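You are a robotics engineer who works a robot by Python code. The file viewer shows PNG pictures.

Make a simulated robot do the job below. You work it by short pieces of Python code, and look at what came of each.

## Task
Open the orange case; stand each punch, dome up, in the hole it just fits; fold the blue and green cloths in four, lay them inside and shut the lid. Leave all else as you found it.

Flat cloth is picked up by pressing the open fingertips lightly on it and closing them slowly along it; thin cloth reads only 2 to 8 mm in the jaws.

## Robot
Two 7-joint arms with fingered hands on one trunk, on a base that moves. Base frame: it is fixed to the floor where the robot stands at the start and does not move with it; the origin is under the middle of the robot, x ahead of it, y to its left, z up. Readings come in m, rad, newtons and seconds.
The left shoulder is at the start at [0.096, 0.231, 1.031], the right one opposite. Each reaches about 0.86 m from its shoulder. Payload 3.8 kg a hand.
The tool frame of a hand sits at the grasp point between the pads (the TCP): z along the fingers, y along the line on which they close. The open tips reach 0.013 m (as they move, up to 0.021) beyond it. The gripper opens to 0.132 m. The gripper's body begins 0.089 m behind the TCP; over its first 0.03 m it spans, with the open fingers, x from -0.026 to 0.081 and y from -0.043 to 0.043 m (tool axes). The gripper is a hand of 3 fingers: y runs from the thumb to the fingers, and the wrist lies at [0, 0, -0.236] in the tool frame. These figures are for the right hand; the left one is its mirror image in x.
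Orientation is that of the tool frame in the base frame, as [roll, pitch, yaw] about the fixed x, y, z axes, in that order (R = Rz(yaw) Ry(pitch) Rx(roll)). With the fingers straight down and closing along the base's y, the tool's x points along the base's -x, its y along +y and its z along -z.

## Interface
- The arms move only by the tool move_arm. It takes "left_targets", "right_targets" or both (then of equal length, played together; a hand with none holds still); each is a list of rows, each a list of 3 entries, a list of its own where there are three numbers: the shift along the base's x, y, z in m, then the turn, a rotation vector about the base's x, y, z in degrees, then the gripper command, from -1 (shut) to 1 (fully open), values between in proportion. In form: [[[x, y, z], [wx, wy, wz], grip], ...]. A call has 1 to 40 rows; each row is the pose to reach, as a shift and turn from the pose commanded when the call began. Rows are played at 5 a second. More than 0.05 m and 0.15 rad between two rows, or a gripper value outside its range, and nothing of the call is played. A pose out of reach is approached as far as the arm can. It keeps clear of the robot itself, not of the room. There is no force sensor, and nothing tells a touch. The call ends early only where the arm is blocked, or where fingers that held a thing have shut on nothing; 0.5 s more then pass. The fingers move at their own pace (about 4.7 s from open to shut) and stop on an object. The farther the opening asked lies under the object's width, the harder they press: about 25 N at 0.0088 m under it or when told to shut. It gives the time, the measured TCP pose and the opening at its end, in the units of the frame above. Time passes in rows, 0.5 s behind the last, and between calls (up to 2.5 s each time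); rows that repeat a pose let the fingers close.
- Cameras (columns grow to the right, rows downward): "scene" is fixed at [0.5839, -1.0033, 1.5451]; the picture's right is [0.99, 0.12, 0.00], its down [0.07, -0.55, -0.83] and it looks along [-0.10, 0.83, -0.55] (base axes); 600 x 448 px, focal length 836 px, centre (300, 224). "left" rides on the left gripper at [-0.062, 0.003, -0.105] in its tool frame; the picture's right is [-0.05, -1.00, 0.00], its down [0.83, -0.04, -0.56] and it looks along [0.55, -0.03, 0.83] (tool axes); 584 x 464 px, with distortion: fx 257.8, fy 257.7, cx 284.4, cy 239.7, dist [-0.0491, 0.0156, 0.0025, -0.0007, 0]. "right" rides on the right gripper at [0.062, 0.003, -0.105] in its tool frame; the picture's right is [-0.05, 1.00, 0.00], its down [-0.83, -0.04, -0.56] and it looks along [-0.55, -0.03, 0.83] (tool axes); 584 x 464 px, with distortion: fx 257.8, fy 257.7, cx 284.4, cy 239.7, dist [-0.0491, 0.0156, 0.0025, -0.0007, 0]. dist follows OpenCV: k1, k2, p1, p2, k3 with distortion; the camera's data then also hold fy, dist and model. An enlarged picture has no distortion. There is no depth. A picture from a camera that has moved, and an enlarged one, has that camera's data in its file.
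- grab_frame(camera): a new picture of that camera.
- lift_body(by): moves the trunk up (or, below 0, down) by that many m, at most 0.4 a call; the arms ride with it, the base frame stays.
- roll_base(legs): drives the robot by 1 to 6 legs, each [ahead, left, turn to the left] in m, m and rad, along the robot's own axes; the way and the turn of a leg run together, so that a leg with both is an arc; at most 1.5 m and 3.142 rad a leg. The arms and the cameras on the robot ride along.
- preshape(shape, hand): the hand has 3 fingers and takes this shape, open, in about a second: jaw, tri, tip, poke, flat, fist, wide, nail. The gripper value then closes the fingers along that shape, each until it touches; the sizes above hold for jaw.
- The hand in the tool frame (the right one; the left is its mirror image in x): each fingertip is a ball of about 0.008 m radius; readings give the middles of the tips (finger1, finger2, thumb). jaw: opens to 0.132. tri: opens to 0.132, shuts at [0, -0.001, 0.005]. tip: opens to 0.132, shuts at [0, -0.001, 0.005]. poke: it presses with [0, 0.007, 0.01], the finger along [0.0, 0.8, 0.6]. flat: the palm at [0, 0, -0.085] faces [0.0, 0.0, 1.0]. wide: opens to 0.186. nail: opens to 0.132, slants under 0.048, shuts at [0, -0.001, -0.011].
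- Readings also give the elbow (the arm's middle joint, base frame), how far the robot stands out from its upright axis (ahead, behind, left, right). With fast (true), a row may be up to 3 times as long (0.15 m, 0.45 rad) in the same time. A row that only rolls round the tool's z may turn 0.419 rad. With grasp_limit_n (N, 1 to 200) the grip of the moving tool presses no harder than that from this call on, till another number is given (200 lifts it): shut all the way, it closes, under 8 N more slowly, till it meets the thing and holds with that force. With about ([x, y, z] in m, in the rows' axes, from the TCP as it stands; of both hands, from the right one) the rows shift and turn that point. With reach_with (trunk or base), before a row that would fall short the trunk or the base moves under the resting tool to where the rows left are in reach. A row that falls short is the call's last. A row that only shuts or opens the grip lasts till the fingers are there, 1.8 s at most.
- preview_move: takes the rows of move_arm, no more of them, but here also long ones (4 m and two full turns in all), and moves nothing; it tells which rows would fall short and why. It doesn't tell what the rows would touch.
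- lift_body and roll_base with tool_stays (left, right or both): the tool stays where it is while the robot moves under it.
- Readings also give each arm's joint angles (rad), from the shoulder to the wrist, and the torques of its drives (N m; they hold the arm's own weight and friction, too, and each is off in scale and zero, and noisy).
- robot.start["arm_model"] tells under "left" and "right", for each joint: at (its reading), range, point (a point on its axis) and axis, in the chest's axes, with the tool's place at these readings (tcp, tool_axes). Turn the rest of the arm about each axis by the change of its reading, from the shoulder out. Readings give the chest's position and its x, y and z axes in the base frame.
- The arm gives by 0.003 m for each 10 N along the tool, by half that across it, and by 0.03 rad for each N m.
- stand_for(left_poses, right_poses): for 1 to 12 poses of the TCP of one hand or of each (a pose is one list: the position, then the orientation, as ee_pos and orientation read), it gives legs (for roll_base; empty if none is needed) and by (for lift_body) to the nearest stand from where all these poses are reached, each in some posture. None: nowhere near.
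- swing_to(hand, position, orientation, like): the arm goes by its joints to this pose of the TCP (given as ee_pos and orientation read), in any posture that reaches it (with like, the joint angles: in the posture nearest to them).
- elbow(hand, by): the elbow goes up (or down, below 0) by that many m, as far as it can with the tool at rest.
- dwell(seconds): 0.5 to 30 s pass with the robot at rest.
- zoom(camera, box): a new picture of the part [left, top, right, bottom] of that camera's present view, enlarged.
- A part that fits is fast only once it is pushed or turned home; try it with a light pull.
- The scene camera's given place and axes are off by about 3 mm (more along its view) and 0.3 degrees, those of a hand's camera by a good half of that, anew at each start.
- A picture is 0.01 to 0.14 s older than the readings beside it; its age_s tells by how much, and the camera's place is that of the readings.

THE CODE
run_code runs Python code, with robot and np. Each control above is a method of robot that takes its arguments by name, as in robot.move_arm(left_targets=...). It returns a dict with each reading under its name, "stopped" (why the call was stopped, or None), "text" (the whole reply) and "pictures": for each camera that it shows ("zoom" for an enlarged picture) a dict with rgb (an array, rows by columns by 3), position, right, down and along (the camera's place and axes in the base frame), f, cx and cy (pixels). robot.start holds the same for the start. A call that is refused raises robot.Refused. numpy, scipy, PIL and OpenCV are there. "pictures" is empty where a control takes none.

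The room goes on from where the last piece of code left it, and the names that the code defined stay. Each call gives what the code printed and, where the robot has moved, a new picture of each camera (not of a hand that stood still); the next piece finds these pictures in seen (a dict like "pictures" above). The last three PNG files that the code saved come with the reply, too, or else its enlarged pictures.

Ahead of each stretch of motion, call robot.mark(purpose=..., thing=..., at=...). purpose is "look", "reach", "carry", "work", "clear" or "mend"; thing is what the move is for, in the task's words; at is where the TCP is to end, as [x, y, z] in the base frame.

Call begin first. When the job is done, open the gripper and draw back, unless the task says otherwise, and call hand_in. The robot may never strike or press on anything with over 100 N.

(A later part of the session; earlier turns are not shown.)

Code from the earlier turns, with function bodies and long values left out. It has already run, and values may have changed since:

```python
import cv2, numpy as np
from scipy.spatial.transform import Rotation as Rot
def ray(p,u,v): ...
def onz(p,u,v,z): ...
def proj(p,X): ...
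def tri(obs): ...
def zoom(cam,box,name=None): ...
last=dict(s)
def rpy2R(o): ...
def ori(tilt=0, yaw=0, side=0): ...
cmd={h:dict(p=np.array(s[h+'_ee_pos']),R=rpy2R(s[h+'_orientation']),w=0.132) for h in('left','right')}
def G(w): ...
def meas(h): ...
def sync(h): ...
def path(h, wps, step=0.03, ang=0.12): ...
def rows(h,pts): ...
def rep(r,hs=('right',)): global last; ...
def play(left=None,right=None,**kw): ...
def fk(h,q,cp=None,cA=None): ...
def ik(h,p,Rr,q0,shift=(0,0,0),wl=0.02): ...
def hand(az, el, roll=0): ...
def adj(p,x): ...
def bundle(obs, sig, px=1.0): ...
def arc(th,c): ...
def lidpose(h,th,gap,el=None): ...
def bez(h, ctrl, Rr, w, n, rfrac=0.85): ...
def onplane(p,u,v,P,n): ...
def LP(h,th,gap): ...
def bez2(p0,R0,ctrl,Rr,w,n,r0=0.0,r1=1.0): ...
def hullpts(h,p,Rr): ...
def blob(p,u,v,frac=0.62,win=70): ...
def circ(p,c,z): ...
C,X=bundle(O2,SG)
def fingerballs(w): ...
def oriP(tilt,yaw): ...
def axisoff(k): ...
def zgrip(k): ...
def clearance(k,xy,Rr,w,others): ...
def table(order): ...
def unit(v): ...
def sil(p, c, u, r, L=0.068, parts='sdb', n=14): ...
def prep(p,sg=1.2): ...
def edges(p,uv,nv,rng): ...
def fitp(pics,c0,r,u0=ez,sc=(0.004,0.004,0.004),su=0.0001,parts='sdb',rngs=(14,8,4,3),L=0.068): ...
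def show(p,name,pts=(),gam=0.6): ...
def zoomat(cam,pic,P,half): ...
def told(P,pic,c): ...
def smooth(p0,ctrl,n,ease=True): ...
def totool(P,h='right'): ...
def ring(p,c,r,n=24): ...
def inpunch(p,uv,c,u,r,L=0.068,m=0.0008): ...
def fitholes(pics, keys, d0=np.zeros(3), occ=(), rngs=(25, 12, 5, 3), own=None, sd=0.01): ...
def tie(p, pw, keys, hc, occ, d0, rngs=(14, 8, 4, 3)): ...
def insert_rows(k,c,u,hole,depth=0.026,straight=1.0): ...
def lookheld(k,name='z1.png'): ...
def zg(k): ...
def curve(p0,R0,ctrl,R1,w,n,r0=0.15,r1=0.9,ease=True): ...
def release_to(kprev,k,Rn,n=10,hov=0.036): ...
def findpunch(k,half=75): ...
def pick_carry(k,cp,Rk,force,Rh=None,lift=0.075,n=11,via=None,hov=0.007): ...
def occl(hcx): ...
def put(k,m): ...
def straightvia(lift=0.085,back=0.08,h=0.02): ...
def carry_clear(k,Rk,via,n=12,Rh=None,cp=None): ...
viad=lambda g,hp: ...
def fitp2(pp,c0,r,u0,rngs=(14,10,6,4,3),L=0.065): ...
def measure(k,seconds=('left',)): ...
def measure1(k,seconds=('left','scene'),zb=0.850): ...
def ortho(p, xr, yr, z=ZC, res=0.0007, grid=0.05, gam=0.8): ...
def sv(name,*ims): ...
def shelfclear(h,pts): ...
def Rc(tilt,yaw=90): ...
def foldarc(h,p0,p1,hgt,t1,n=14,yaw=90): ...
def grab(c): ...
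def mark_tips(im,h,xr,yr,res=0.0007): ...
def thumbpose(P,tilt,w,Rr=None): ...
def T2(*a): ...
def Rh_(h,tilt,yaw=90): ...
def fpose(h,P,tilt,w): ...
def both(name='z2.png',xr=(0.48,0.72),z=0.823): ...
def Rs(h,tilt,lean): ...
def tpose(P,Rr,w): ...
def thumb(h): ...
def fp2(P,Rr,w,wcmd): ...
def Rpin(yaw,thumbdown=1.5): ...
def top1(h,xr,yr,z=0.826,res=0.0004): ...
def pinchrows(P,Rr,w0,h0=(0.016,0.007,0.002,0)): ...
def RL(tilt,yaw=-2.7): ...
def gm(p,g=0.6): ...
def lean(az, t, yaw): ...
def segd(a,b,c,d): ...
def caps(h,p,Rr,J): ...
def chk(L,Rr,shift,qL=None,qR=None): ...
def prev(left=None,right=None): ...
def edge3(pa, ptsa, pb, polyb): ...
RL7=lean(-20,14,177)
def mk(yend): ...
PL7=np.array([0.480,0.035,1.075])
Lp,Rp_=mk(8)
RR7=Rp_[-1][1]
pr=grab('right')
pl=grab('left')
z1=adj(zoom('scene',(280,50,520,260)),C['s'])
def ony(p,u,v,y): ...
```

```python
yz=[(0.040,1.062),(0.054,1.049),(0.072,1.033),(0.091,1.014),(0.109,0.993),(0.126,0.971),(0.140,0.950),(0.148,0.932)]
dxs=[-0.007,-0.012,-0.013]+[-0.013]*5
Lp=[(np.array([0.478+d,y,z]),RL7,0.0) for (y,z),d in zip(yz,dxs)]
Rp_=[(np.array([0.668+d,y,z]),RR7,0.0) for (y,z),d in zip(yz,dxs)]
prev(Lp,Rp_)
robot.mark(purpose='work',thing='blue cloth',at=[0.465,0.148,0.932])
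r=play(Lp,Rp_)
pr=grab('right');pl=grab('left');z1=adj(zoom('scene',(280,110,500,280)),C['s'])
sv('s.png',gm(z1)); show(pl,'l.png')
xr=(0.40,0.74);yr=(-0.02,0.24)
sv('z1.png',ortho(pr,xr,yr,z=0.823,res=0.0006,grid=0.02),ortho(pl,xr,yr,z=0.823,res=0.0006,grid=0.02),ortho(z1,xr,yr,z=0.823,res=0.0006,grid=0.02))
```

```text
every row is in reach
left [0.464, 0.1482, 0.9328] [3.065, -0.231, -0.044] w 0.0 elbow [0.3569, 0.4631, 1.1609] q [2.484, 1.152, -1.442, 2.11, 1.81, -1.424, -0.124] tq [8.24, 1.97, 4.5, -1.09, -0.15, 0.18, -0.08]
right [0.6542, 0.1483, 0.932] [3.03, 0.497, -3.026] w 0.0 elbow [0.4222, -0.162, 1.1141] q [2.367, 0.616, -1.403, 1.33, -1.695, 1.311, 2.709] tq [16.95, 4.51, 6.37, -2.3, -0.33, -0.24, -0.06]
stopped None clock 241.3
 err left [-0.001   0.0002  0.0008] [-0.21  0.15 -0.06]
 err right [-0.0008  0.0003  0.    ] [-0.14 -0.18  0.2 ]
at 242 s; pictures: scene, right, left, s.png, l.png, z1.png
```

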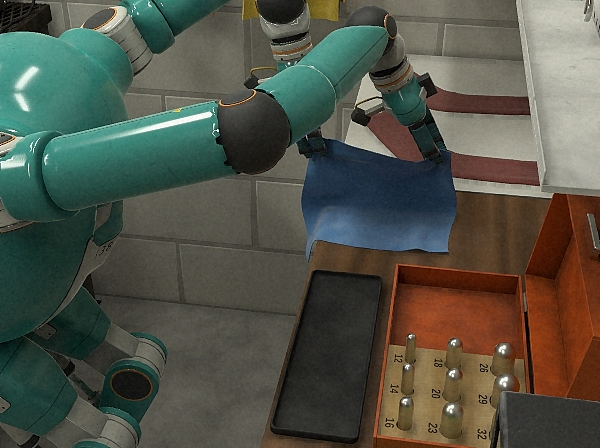

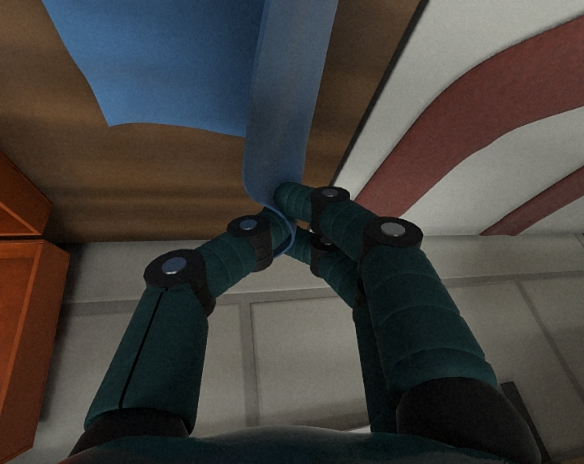

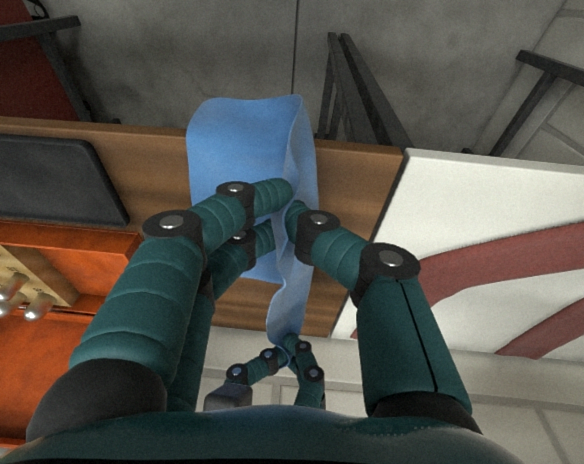

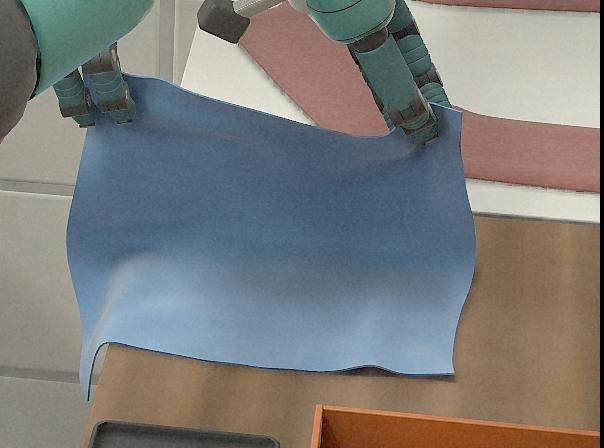

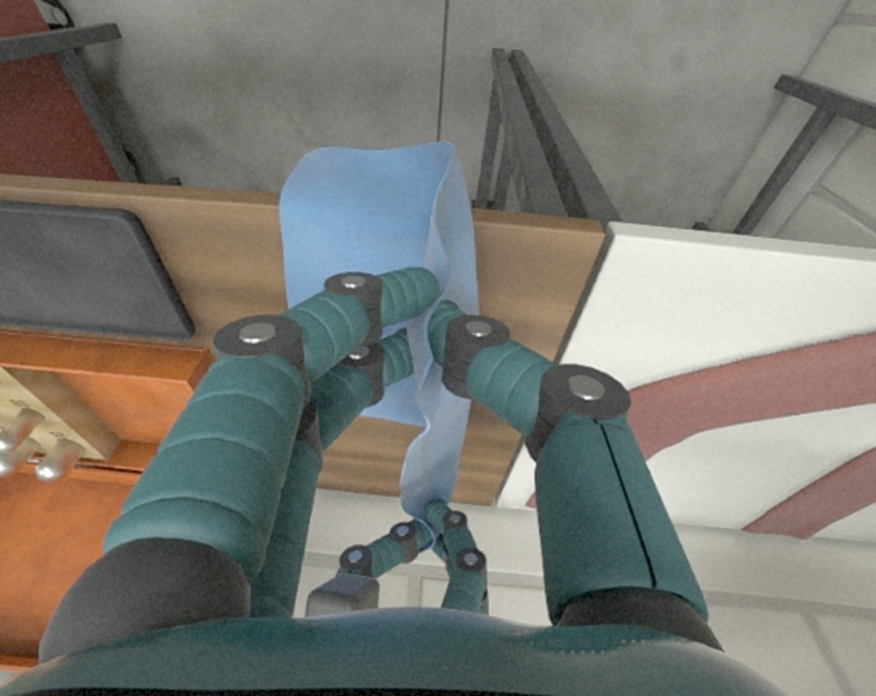

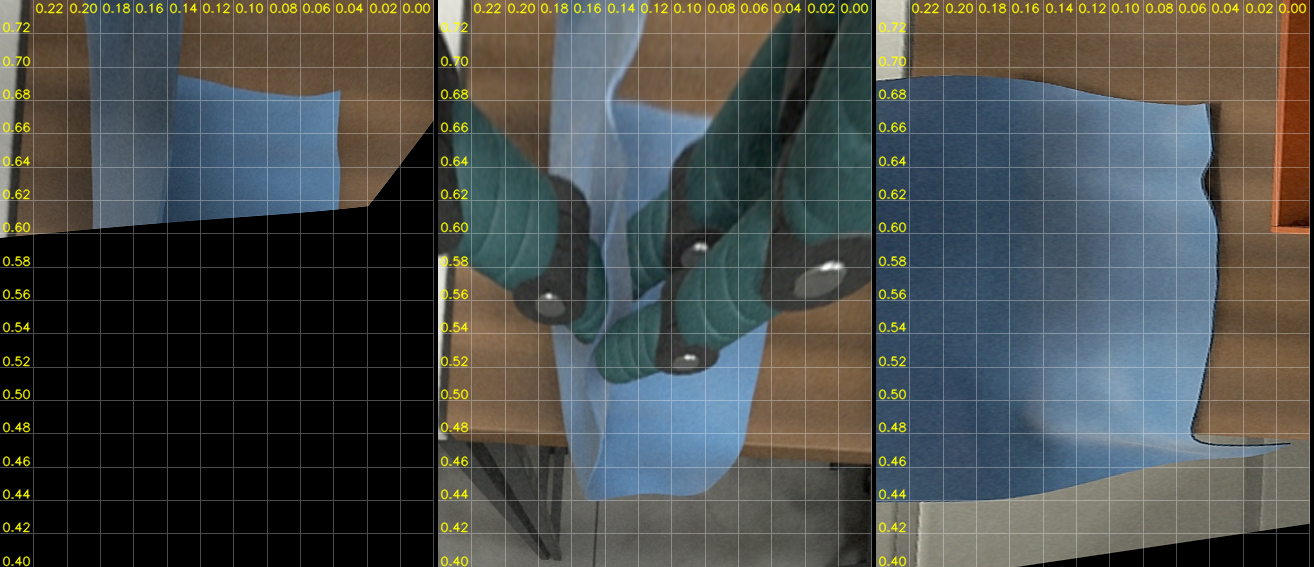

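```python
yz=[(0.135,0.926),(0.118,0.915),(0.102,0.900),(0.089,0.882),(0.079,0.864),(0.072,0.850),(0.069,0.845)]
RL8=lean(45,18,177);RR8=lean(45,30,8)
def slerp(Ra,Rb,t): return Rot.from_rotvec((Rb*Ra.inv()).as_rotvec()*t)*Ra
m=len(yz)
Lp=[(np.array([0.463,y+0.010*(i+1)/m,z-0.002]),slerp(RL7,RL8,min(1,(i+1)/5)),0.0) for i,(y,z) in enumerate(yz)]
Rp_=[(np.array([0.655,y,z]),slerp(RR7,RR8,min(1,(i+1)/5)),0.0) for i,(y,z) in enumerate(yz)]
prev(Lp,Rp_)
qq=(None,None)
for a,b in list(zip(Lp,Rp_))[0::2]: qq=chk(a,b,(0,0,0),*qq)
for h,x in(('left',Lp[-1]),('right',Rp_[-1])):
    print(h,[(x[0]+x[1].apply(t)).round(3) for t in last[h+'_fingertips']],[(x[0]+x[1].apply(t)).round(3) for t in([0.012,0.029,0.005],[-0.012,0.029,0.005],[0,-0.029,0.004])])
```

```text
every row is in reach
L [ 2.41  1.06 -1.36  2.08  1.76 -1.53 -0.06] 0.0 0.0 el [0.38 0.44 1.15] | R [ 2.29  0.66 -1.31  1.37 -1.73  1.33  2.69] 0.0 0.0 el [ 0.43 -0.18  1.1 ] gap 0.041 shelf 0.257
L [ 2.43  0.87 -1.44  1.99  1.72 -1.59  0.01] 0.0 0.0 el [0.4  0.38 1.15] | R [ 2.17  0.78 -1.25  1.47 -1.72  1.27  2.65] 0.0 0.0 el [ 0.43 -0.23  1.07] gap 0.048 shelf 0.261
L [ 2.44  0.7  -1.54  1.9   1.7  -1.61  0.06] 0.0 0.0 el [0.41 0.33 1.14] | R [ 2.05  0.86 -1.21  1.53 -1.71  1.18  2.59] 0.0 0.0 el [ 0.42 -0.26  1.04] gap 0.055 shelf 0.274
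L [ 2.42  0.67 -1.57  1.89  1.67 -1.58  0.08] 0.0 0.0 el [0.42 0.32 1.13] | R [ 2.    0.88 -1.2   1.55 -1.74  1.16  2.59] 0.0 0.0 el [ 0.42 -0.27  1.02] gap 0.057 shelf 0.282
left [array([0.453, 0.078, 0.835]), array([0.476, 0.076, 0.838]), array([0.464, 0.084, 0.841])] [array([0.475, 0.051, 0.834]), array([0.452, 0.053, 0.829]), array([0.465, 0.108, 0.846])]
right [array([0.645, 0.074, 0.836]), array([0.666, 0.075, 0.847]), array([0.657, 0.068, 0.841])] [array([0.64 , 0.097, 0.845]), array([0.662, 0.099, 0.854]), array([0.662, 0.043, 0.833])]
at 242 s; pictures: scene
```

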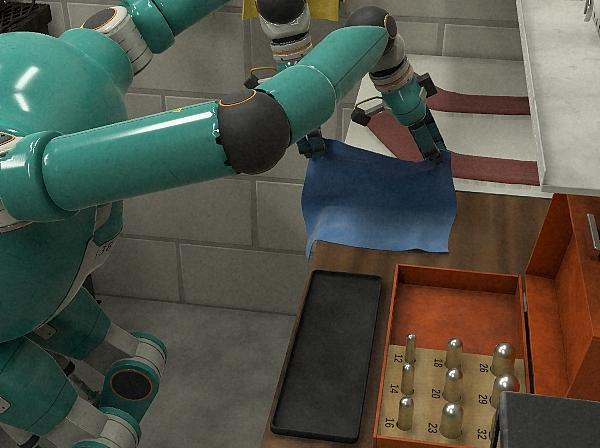

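```python
robot.mark(purpose='work',thing='blue cloth',at=list(map(float,Lp[-1][0])))
r=play(Lp,Rp_)
pr=grab('right');pl=grab('left');z1=adj(zoom('scene',(285,150,485,300)),C['s'])
sv('s.png',gm(z1)); show(pl,'l.png');show(pr,'r.png')
```

```text
left [0.4625, 0.0788, 0.8425] [-2.906, -0.208, -0.078] w 0.0 elbow [0.411, 0.3171, 1.141] q [2.473, 0.667, -1.62, 1.89, 1.698, -1.534, 0.073] tq [10.12, 4.87, 4.81, 0.0, -0.12, 0.0, -0.03]
right [0.6542, 0.0692, 0.8453] [2.81, 0.413, -3.066] w 0.0 elbow [0.4149, -0.27, 1.055] q [2.117, 0.908, -1.375, 1.56, -1.642, 1.052, 2.602] tq [16.62, 3.8, 6.97, -1.38, -0.17, -0.29, 0.0]
stopped None clock 243.6
 err left [-0.0005 -0.0002 -0.0005] [-0.07  0.02 -0.06]
 err right [-0.0008  0.0002  0.0003] [-0.14 -0.14  0.29]
at 244 s; pictures: scene, right, left, s.png, l.png, r.png
```

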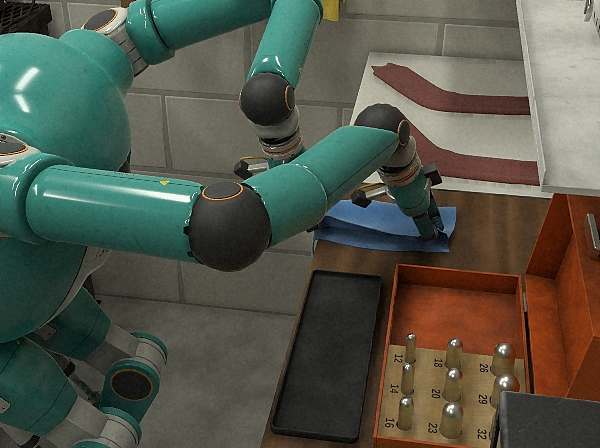

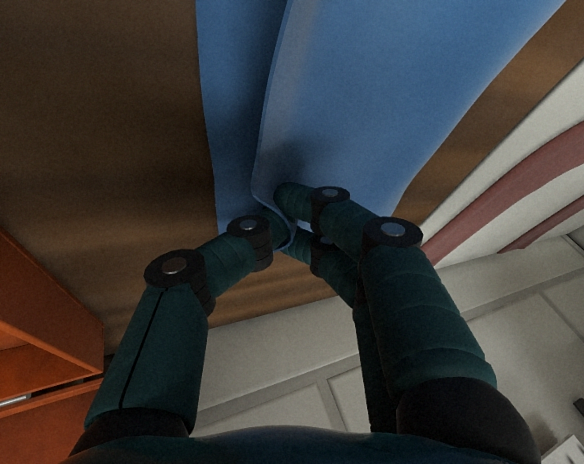

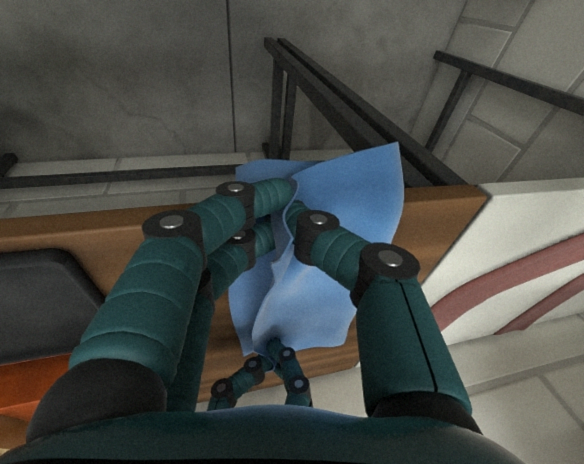

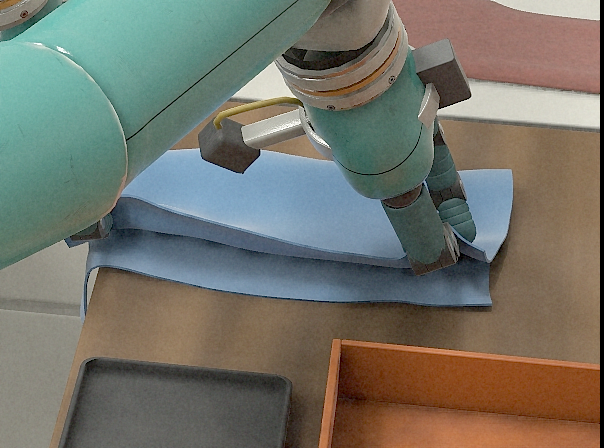

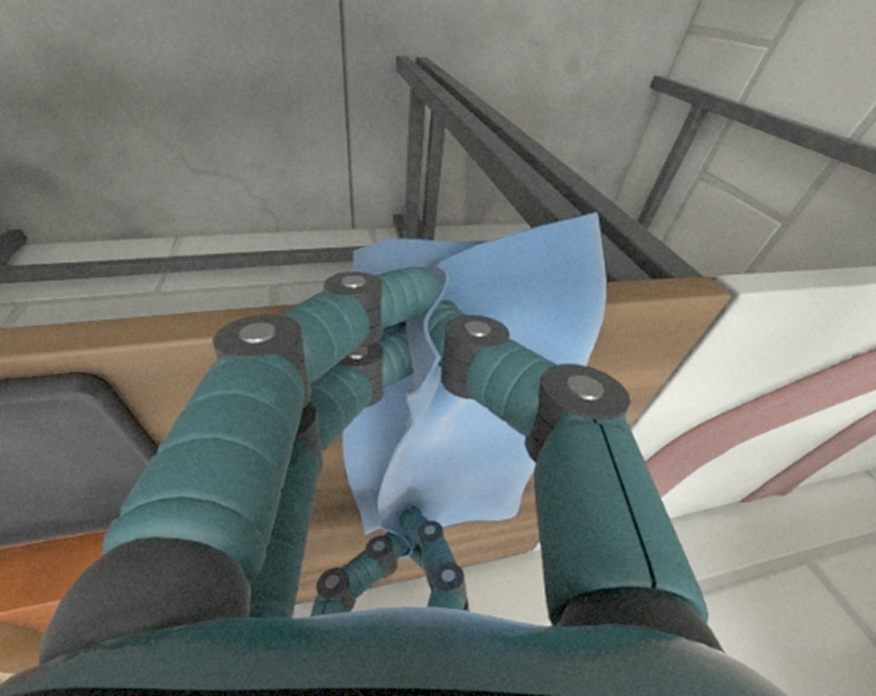

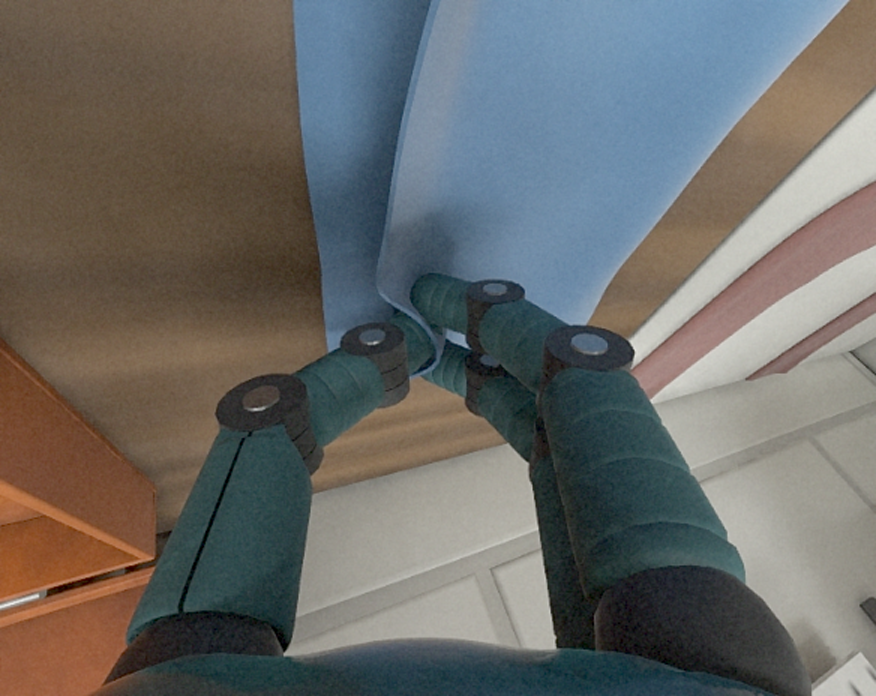

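```python
pl0=cmd['left']['p']+[0,-0.006,0];pr0=cmd['right']['p']+[0,-0.009,0.001]
RLv=lean(-50,18,89);RRv=lean(50,18,86)
PLv=np.array([0.535,0.155,0.95]);PRv=np.array([0.535,0.04,0.95])
Lp=[(pl0,RL8,0.0),(pl0,RL8,0.036),(pl0+[0,0.002,0.012],RL8,0.036),(pl0+[0,0.008,0.035],RL8,0.036)]
Rp_=[(pr0,RR8,0.0),(pr0,RR8,0.036),(pr0+[0,0.002,0.012],RR8,0.036),(pr0+[0,0.004,0.035],RR8,0.036)]
n=13
Lp+=curve(Lp[-1][0],RL8,[[0.465,0.16,0.94],[0.49,0.175,0.95],PLv],RLv,0.06,n,0.0,1.0,ease=False)
Rp_+=curve(Rp_[-1][0],RR8,[[0.65,0.03,0.94],[0.60,0.01,0.95],PRv],RRv,0.06,n,0.0,1.0,ease=False)
prev(Lp,Rp_)
qq=(None,None)
for a,b in list(zip(Lp,Rp_))[4::2]: qq=chk(a,b,(0,0,0),*qq)
```

```text
every row is in reach
L [ 2.49  0.78 -1.51  1.94  1.73 -1.62 -0.08] 0.0 0.0 el [0.4  0.35 1.15] | R [ 2.15  0.94 -1.29  1.53 -1.57  1.17  2.44] 0.0 0.0 el [ 0.41 -0.28  1.07] gap 0.079 shelf 0.266
L [ 2.47  0.92 -1.44  2.04  1.7  -1.61 -0.35] 0.0 0.0 el [0.39 0.4  1.15] | R [ 2.17  0.97 -1.26  1.53 -1.5   1.23  2.19] 0.0 0.0 el [ 0.41 -0.28  1.08] gap 0.104 shelf 0.265
L [ 2.43  1.04 -1.37  2.08  1.69 -1.59 -0.64] 0.0 0.0 el [0.38 0.43 1.15] | R [ 2.2   1.   -1.24  1.55 -1.45  1.29  1.98] 0.0 0.0 el [ 0.4  -0.29  1.09] gap 0.118 shelf 0.262
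L [ 2.38  1.12 -1.31  2.08  1.7  -1.56 -0.95] 0.0 0.0 el [0.37 0.46 1.14] | R [ 2.22  1.02 -1.24  1.59 -1.42  1.34  1.79] 0.0 0.0 el [ 0.4 -0.3  1.1] gap 0.112 shelf 0.257
L [ 2.33  1.17 -1.25  2.05  1.71 -1.52 -1.27] 0.0 0.0 el [0.36 0.48 1.13] | R [ 2.25  1.04 -1.24  1.65 -1.39  1.38  1.64] 0.0 0.0 el [ 0.39 -0.3   1.1 ] gap 0.106 shelf 0.249
L [ 2.28  1.19 -1.21  1.97  1.74 -1.49 -1.59] 0.0 0.0 el [0.36 0.48 1.12] | R [ 2.28  1.05 -1.25  1.73 -1.38  1.41  1.5 ] 0.0 0.0 el [ 0.39 -0.3   1.11] gap 0.092 shelf 0.23
L [ 2.23  1.16 -1.17  1.86  1.78 -1.48 -1.91] 0.0 0.0 el [0.37 0.48 1.11] | R [ 2.31  1.03 -1.25  1.8  -1.37  1.44  1.4 ] 0.0 0.0 el [ 0.39 -0.29  1.12] gap 0.065 shelf 0.207
at 244 s; pictures: scene
```

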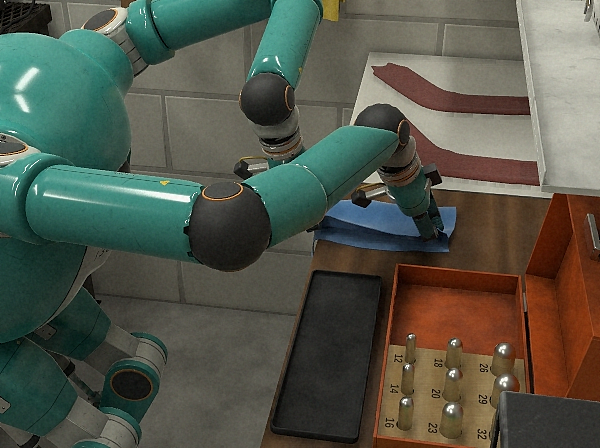

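```python
robot.mark(purpose='clear',thing='blue cloth',at=list(map(float,Lp[3][0])))
r=play(Lp[:4],Rp_[:4])
pr=grab('right');pl=grab('left');z1=adj(zoom('scene',(285,150,485,300)),C['s'])
sv('s.png',gm(z1)); show(pl,'l.png');show(pr,'r.png')
```

```text
left [0.4629, 0.0811, 0.8786] [-2.906, -0.208, -0.078] w 0.0367 elbow [0.402, 0.323, 1.1619] q [2.529, 0.696, -1.592, 1.874, 1.765, -1.571, 0.031] tq [10.14, 4.51, 4.82, -0.19, -0.08, -0.2, 0.02]
right [0.6539, 0.0643, 0.881] [2.81, 0.412, -3.066] w 0.0375 elbow [0.412, -0.2719, 1.072] q [2.161, 0.929, -1.344, 1.548, -1.59, 1.11, 2.574] tq [16.65, 3.68, 7.12, -0.96, -0.14, -0.25, 0.0]
stopped None clock 245.6
 err left [-0.0001  0.0001  0.0006] [-0.07  0.02 -0.06]
 err right [-0.0011  0.0003  0.    ] [-0.14 -0.08  0.29]
at 246 s; pictures: scene, right, left, s.png, l.png, r.png
```

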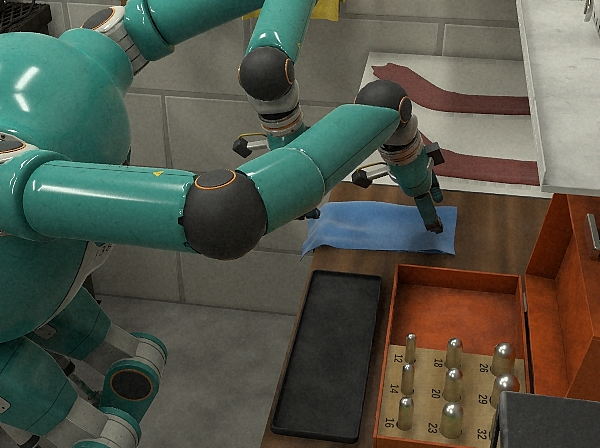

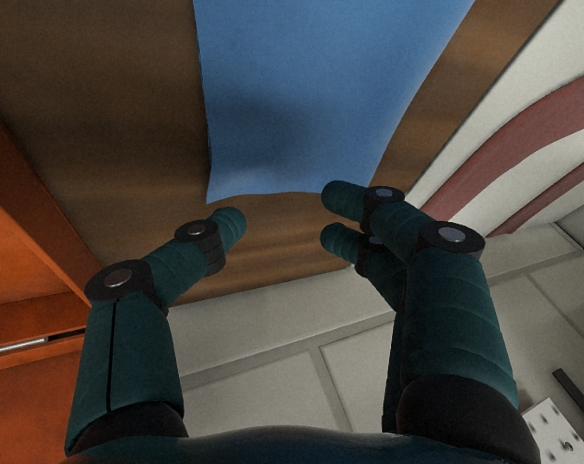

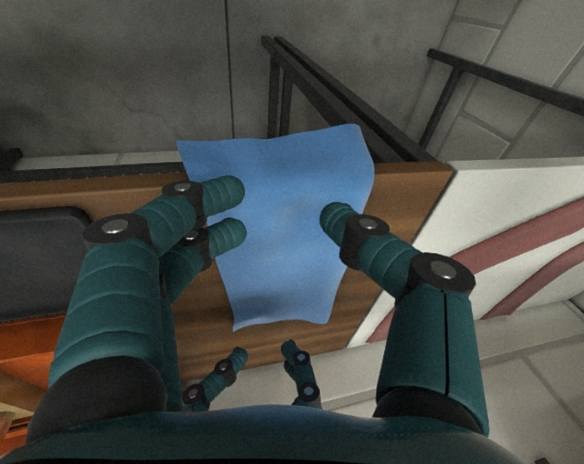

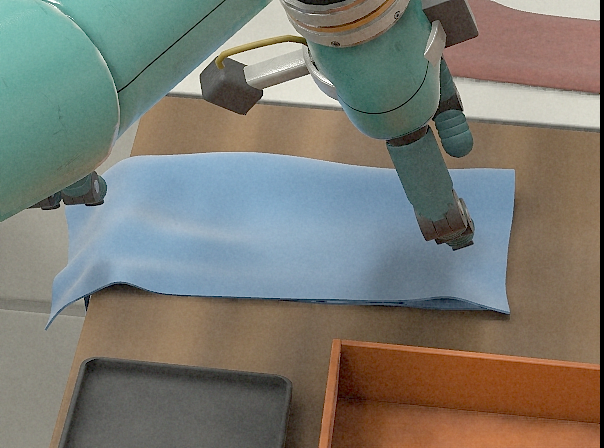

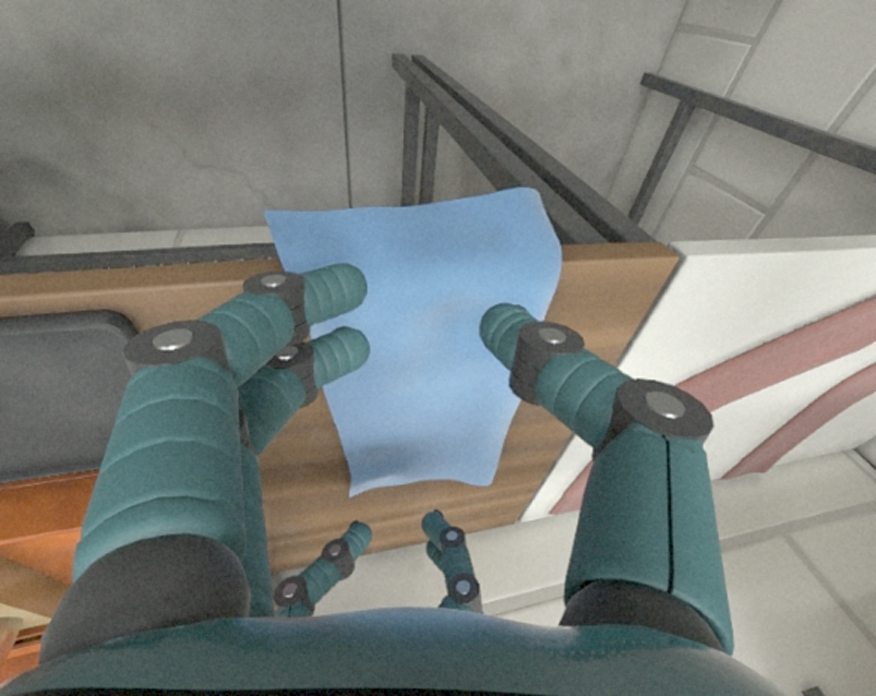

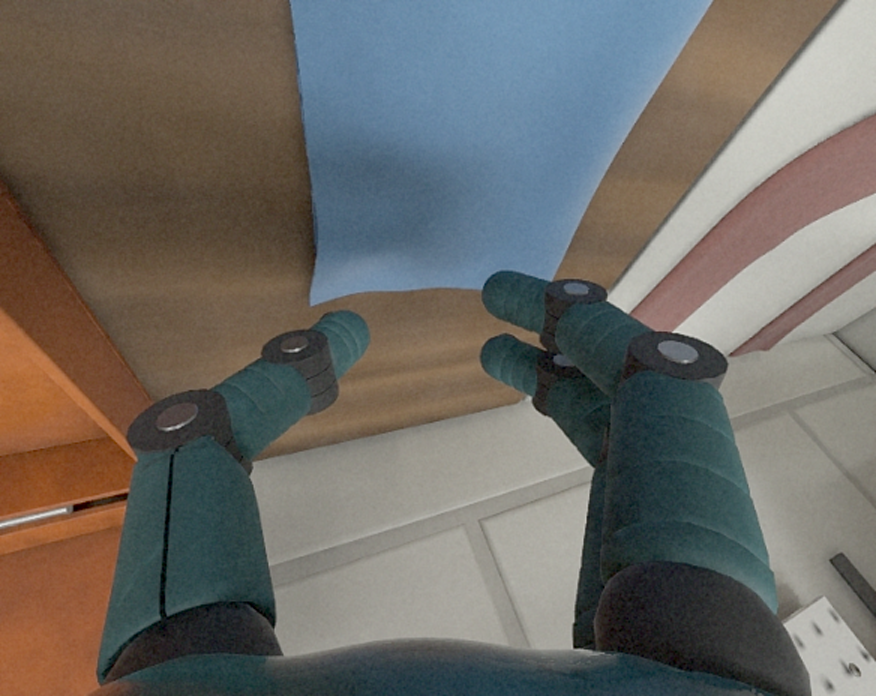

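```python
def RS(h,tilt,s=14,yaw0=-3):
    return Rot.from_euler('z',yaw0,degrees=True)*Rot.from_euler('y',-tilt,degrees=True)*Rot.from_euler('x',s if h=='right' else -s,degrees=True)*ori(0,90)
print('open corner top',tri([(z1,45,330),(pl,265/1.5,212/1.5)]))
print('far open corner',tri([(z1,509,314),(pl,350/1.5,497/1.5),(pr,311/1.5,305/1.5)]),'far crease',tri([(z1,515,170),(pl,492/1.5,486/1.5)]))
zz=adj(zoom('scene',(290,190,380,280)),C['s']);sv('z1.png',gm(zz))
xr=(0.40,0.74);yr=(-0.02,0.24)
sv('z2.png',ortho(pr,xr,yr,z=0.826,res=0.0006,grid=0.02),ortho(pl,xr,yr,z=0.826,res=0.0006,grid=0.02),ortho(z1,xr,yr,z=0.826,res=0.0006,grid=0.02))
for tilt in (45,55):
  for sh in [(-0.08,0.02,0),(-0.12,0.02,0)]:
    print(tilt,sh)
    q=chk(([0.44,0.145,0.81],RS('left',tilt)),([0.44,0.06,0.81],RS('right',tilt)),sh,np.array([2.23,1.16,-1.17,1.86,1.78,-1.48,-1.91]),np.array([2.31,1.03,-1.25,1.8,-1.37,1.44,1.4]))
```

```text
open corner top (array([0.454 , 0.0291, 0.7973]), [0.0006, 0.0006])
far open corner (array([0.6887, 0.0341, 0.8228]), [0.0016, 0.0039, 0.0046]) far crease (array([0.6931, 0.1549, 0.8324]), [0.0007, 0.0007])
45 (-0.08, 0.02, 0)
L [ 1.82  1.09 -1.3   2.4   0.63 -1.35 -1.45] 0.0 0.0 el [0.3  0.51 1.  ] | R [ 1.97  0.97 -1.45  2.36 -2.5   1.46  1.9 ] 0.0 0.0 el [ 0.33 -0.28  1.02] gap 0.037 shelf 0.418
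45 (-0.12, 0.02, 0)
L [ 1.82  1.09 -1.29  2.27  0.67 -1.25 -1.54] 0.0 0.0 el [0.26 0.51 1.  ] | R [ 1.96  0.99 -1.42  2.24 -2.48  1.36  1.8 ] 0.0 0.0 el [ 0.28 -0.28  1.02] gap 0.037 shelf 0.418
55 (-0.08, 0.02, 0)
L [ 1.72  1.06 -1.33  2.46  0.33 -1.44 -1.42] 0.0 0.0 el [0.29 0.51 0.97] | R [ 1.97  0.92 -1.57  2.41 -2.76  1.57  1.99] 0.0 0.0 el [ 0.33 -0.27  1.01] gap 0.037 shelf 0.436
55 (-0.12, 0.02, 0)
L [ 1.72  1.07 -1.3   2.33  0.37 -1.32 -1.49] 0.0 0.0 el [0.25 0.51 0.97] | R [ 1.93  0.95 -1.5   2.29 -2.75  1.45  1.89] 0.0 0.0 el [ 0.29 -0.28  1.  ] gap 0.037 shelf 0.436
at 247 s; pictures: z1.png, z2.png
```

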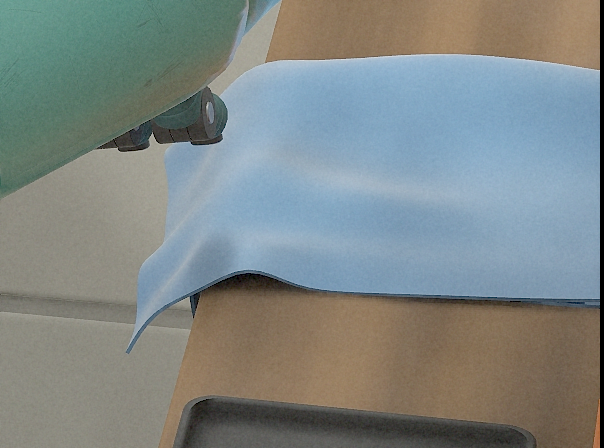

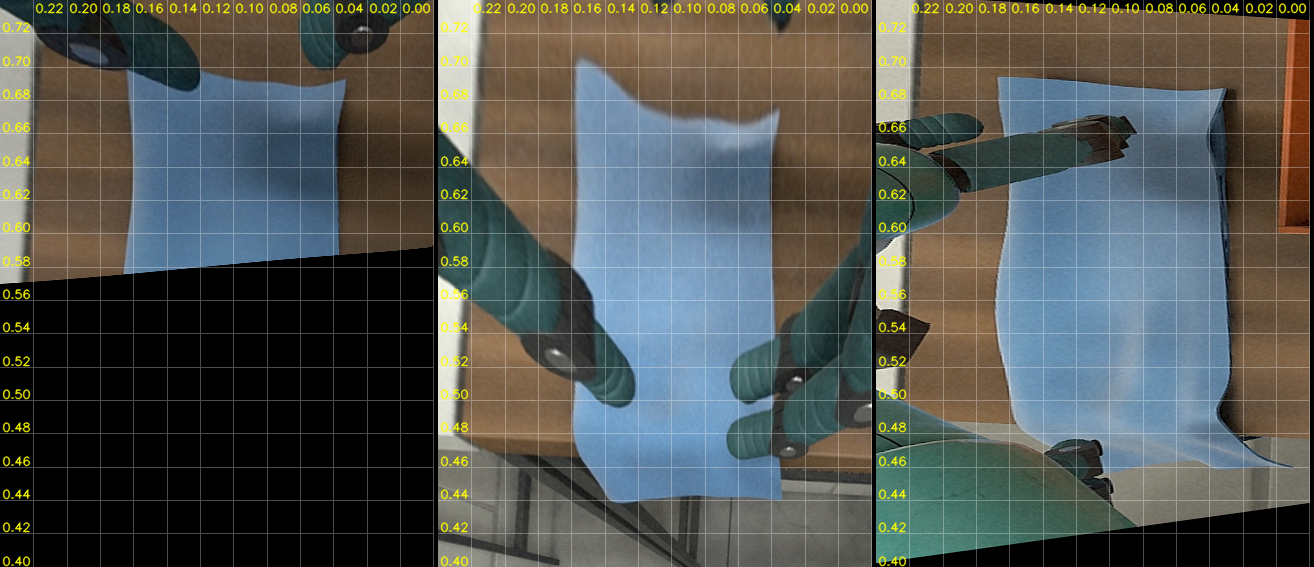

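```python
robot.mark(purpose='reach',thing='blue cloth',at=[0.42,0.15,0.835])
r=robot.roll_base(legs=[[-0.12,0.01,0]]);rep(r,('left','right'));print(r['robot x, y, heading'],r['chest position'])
sync('left');sync('right')
n=14
PLv=np.array([0.418,0.150,0.832]);PRv=np.array([0.418,0.055,0.832]);RLv=RS('left',48);RRv=RS('right',48)
Lp=curve(cmd['left']['p'],cmd['left']['R'],[[0.36,0.17,0.885],[0.41,0.175,0.87],PLv],RLv,0.06,n,0.0,1.0,ease=False)
Rp_=curve(cmd['right']['p'],cmd['right']['R'],[[0.50,0.03,0.92],[0.41,0.03,0.90],PRv],RRv,0.06,n,0.0,1.0,ease=False)
prev(Lp,Rp_)
qq=(None,None)
for a,b in list(zip(Lp,Rp_))[1::2]: qq=chk(a,b,(0,0,0),*qq)
def lowest(pts,w=None,xe=0.47):
    out=[]
    for p,Rr,ww in pts:
        B=fingerballs(ww if w is None else w);Q=p+Rr.apply(B[:,:3])
        d=np.hypot(np.maximum(0,xe-Q[:,0]),np.maximum(0,Q[:,2]-0.82))-B[:,3];out.append(round(float(d.min()),3))
    return out
print(lowest(Rp_),lowest(Lp))
print(max(float(np.linalg.norm((b[1]*a[1].inv()).as_rotvec())) for X_ in(Lp,Rp_) for a,b in zip(X_,X_[1:])))
```

```text
left [0.3589, 0.0892, 0.8786] [-2.906, -0.208, -0.08] w 0.0367 elbow [0.299, 0.331, 1.162] q [2.529, 0.696, -1.592, 1.876, 1.765, -1.571, 0.033] tq [10.03, 4.46, 4.77, -0.72, -0.22, -0.09, -0.01]
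right [0.5508, 0.0718, 0.8811] [2.81, 0.412, -3.068] w 0.0375 elbow [0.3078, -0.2639, 1.072] q [2.161, 0.929, -1.344, 1.548, -1.59, 1.108, 2.574] tq [16.42, 4.14, 7.06, -1.28, -0.11, -0.35, -0.01]
stopped stopped in leg 1: the robot was blocked (the scanner: something stands in the base's way); the commanded pose is now the measured one clock 252.1
[-0.0891, 0.0801, 0.001] [-0.0396, 0.0802, 1.0132]
every row is in reach
L [ 2.5   0.79 -1.56  2.04  1.62 -1.61 -0.1 ] 0.0 0.0 el [0.3  0.36 1.16] | R [ 2.15  0.98 -1.29  1.7  -1.69  1.2   2.48] 0.0 0.0 el [ 0.3  -0.28  1.07] gap 0.066 shelf 0.383
L [ 2.47  0.87 -1.56  2.18  1.48 -1.61 -0.26] 0.0 0.0 el [0.29 0.39 1.15] | R [ 2.15  1.03 -1.26  1.86 -1.79  1.28  2.4 ] 0.0 0.0 el [ 0.29 -0.29  1.08] gap 0.064 shelf 0.399
L [ 2.43  0.94 -1.56  2.29  1.32 -1.59 -0.44] 0.0 0.0 el [0.29 0.41 1.14] | R [ 2.14  1.05 -1.25  2.01 -1.88  1.34  2.32] 0.0 0.0 el [ 0.29 -0.3   1.08] gap 0.06 shelf 0.414
L [ 2.36  1.01 -1.56  2.37  1.13 -1.56 -0.64] 0.0 0.0 el [0.29 0.44 1.13] | R [ 2.14  1.06 -1.27  2.16 -2.    1.38  2.25] 0.0 0.0 el [ 0.29 -0.3   1.08] gap 0.057 shelf 0.42
L [ 2.26  1.08 -1.54  2.43  0.94 -1.5  -0.86] 0.0 0.0 el [0.28 0.46 1.1 ] | R [ 2.13  1.05 -1.32  2.27 -2.14  1.43  2.17] 0.0 0.0 el [ 0.29 -0.3   1.07] gap 0.054 shelf 0.422
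L [ 2.12  1.14 -1.5   2.46  0.76 -1.41 -1.11] 0.0 0.0 el [0.28 0.49 1.07] | R [ 2.11  1.01 -1.4   2.35 -2.3   1.46  2.07] 0.0 0.0 el [ 0.3  -0.29  1.06] gap 0.048 shelf 0.425
L [ 1.98  1.19 -1.46  2.46  0.61 -1.28 -1.36] 0.0 0.0 el [0.26 0.51 1.04] | R [ 2.07  0.96 -1.5   2.37 -2.5   1.48  1.95] 0.0 0.0 el [ 0.31 -0.28  1.04] gap 0.047 shelf 0.43
[0.048, 0.056, 0.062, 0.061, 0.059, 0.058, 0.059, 0.06, 0.062, 0.064, 0.061, 0.054, 0.046, 0.036] [0.105, 0.106, 0.105, 0.1, 0.094, 0.087, 0.081, 0.075, 0.068, 0.062, 0.055, 0.049, 0.042, 0.036]
0.12110548248854774
at 252 s; pictures: scene, right, left
```

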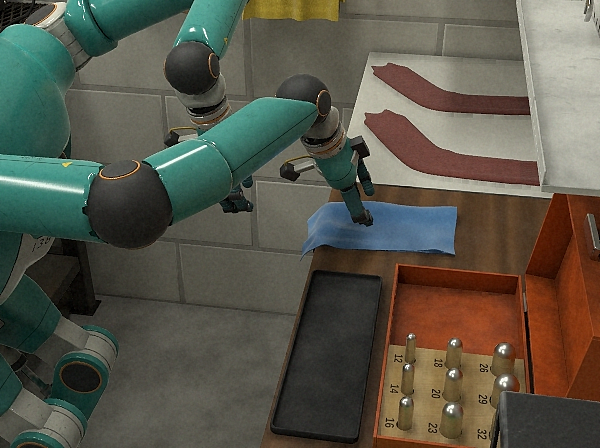

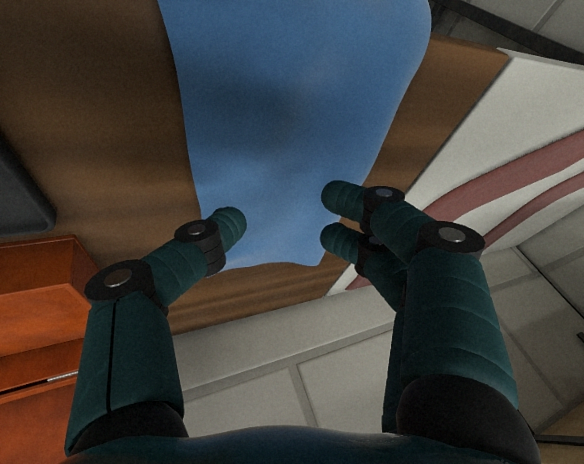

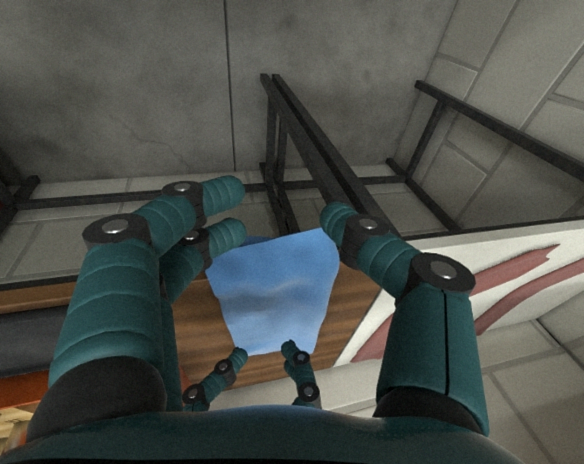

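```python
pl0_=grab('left');zl0=zoom('left',(190,190,370,330))
robot.mark(purpose='reach',thing='blue cloth',at=list(map(float,PLv)))
r=play(Lp,Rp_)
pr=grab('right');pl=grab('left');z1=adj(zoom('scene',(250,180,370,280)),C['s'])
sv('s.png',gm(z1),gm(zl0)); show(pl,'l.png');show(pr,'r.png')
```

```text
left [0.4173, 0.1494, 0.8322] [-2.29, -0.159, -1.812] w 0.0599 elbow [0.265, 0.479, 1.128] q [2.381, 1.147, -1.937, 2.452, 0.545, -1.107, -1.087] tq [7.87, 2.25, 3.98, 0.79, -0.81, -0.03, 0.04]
right [0.4173, 0.0545, 0.8318] [-2.286, 0.164, -1.438] w 0.0599 elbow [0.303, -0.267, 1.092] q [2.243, 0.949, -1.712, 2.375, -2.501, 1.372, 2.098] tq [12.47, 2.59, 5.54, -0.93, -0.55, 0.19, -0.01]
stopped None clock 255.4
 err left [-0.0007 -0.0006  0.0002] [ 0.22  0.01 -0.33]
 err right [-0.0007 -0.0005 -0.0002] [ 0.1  -0.15  0.08]
at 255 s; pictures: scene, right, left, s.png, l.png, r.png
```

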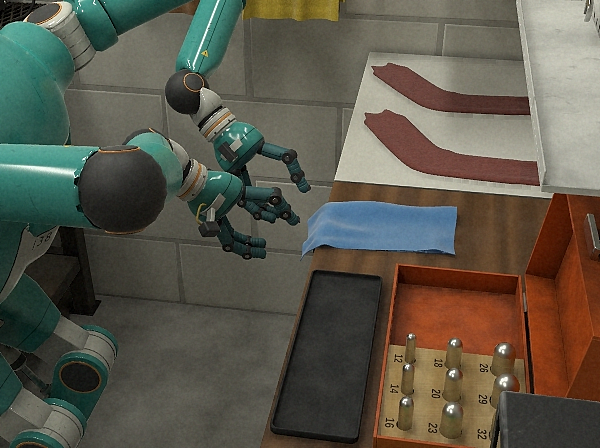

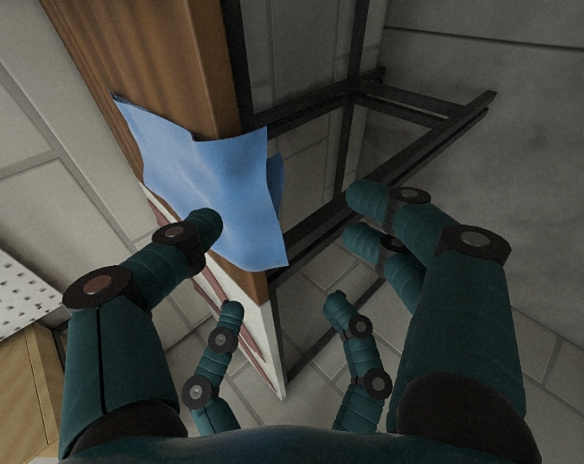

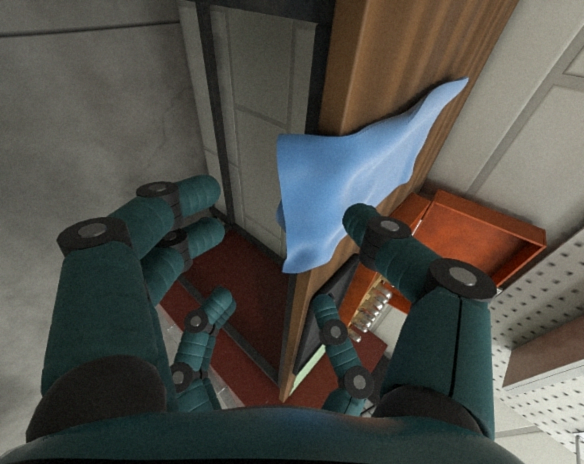

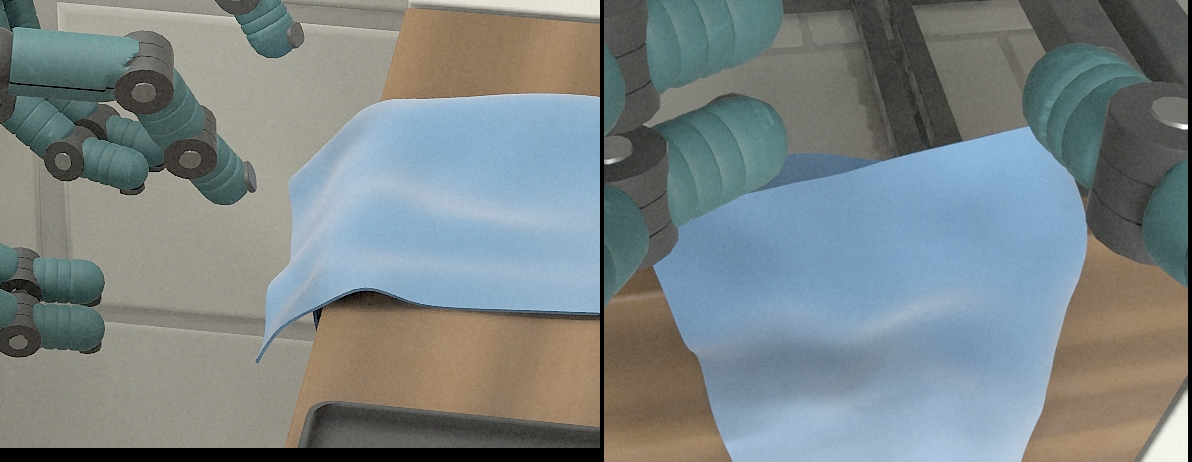

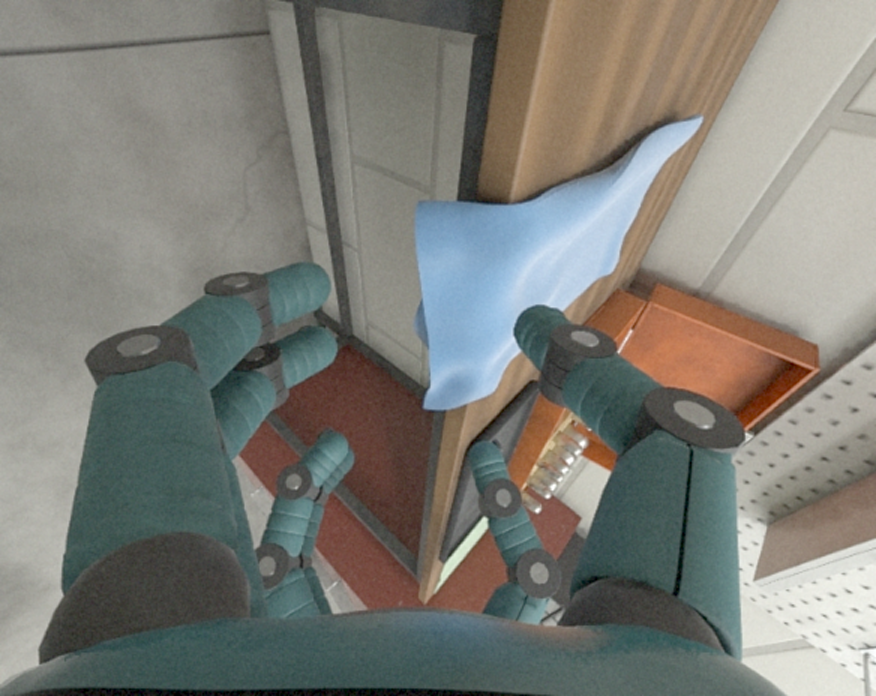

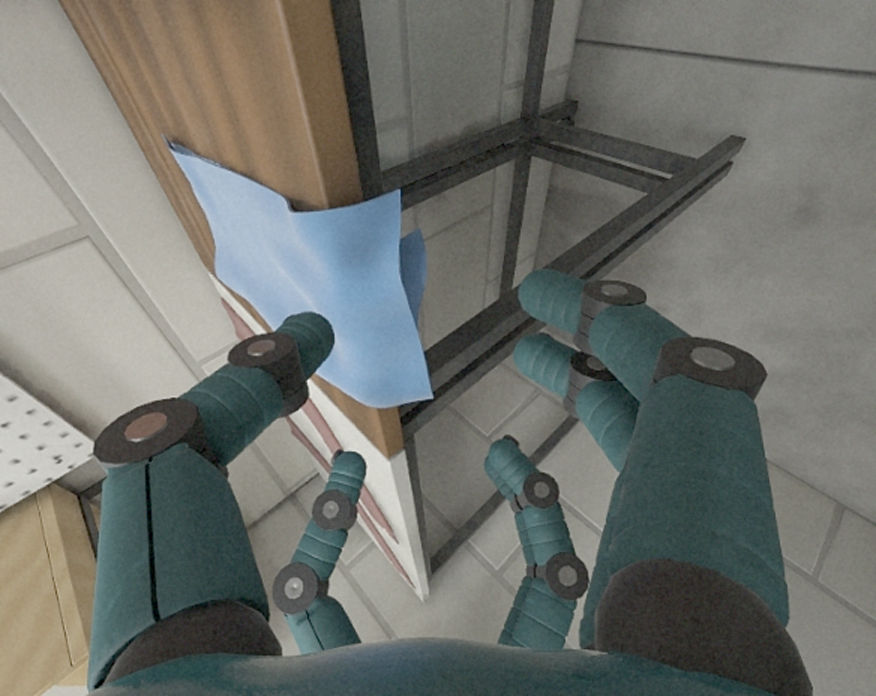

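```python
print('open top corner',T2((pl,424,408),(pr,400,190)),tri([(pl,424/1.5,408/1.5),(z1,258,362)]),tri([(pr,400/1.5,190/1.5),(z1,258,362)]))
print('crease corner',T2((pl,417,202),(pr,431,398)),tri([(pl,417/1.5,202/1.5),(z1,289,185)]))
print('inner corner',T2((pl,422,345),(pr,419,230)),T2((pl,415,325),(pr,427,275)))
print('table corner top',T2((pr,394,455),(pr,394,455)) if 0 else '')
def onx(p,u,v,x):
    o,d=ray(p,u,v);return (o+d*(x-o[0])/d[0]).round(3)
for nm,p,tp,bt in(('R',pr,[(296,10),(326,190)],[(333,10),(360,185)]),('L',pl,[(545,10),(512,190)],[(503,10),(479,190)])):
    T=[onz(p,u/1.5,v/1.5,0.82).round(4) for u,v in tp];print(nm,'top',T,'bottom',[onx(p,u/1.5,v/1.5,t[0]) for (u,v),t in zip(bt,T)])
zr=zoom('right',(170,90,330,290));zl=zoom('left',(240,100,400,300))
sv('z1.png',gm(zr),gm(zl))
```

```text
open top corner (array([0.4575, 0.0268, 0.7994]), [0.0043, 0.0043]) (array([0.4551, 0.0288, 0.797 ]), [0.0011, 0.0011]) (array([0.4574, 0.0244, 0.8029]), [0.0019, 0.0019])
crease corner (array([0.4641, 0.161 , 0.7903]), [0.0055, 0.0055]) (array([0.4549, 0.1615, 0.7865]), [0.0041, 0.0041])
inner corner (array([0.4762, 0.0569, 0.7788]), [0.0034, 0.0034]) (array([0.471 , 0.0791, 0.7796]), [0.0044, 0.0044])
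table corner top 
R top [array([ 0.473 , -0.0257,  0.82  ]), array([0.4833, 0.0262, 0.82  ])] bottom [array([ 0.473, -0.025,  0.808]), array([0.483, 0.029, 0.805])]
L top [array([0.4751, 0.2228, 0.82  ]), array([0.4744, 0.1731, 0.82  ])] bottom [array([0.475, 0.222, 0.807]), array([0.474, 0.168, 0.806])]
at 255 s; pictures: z1.png
```

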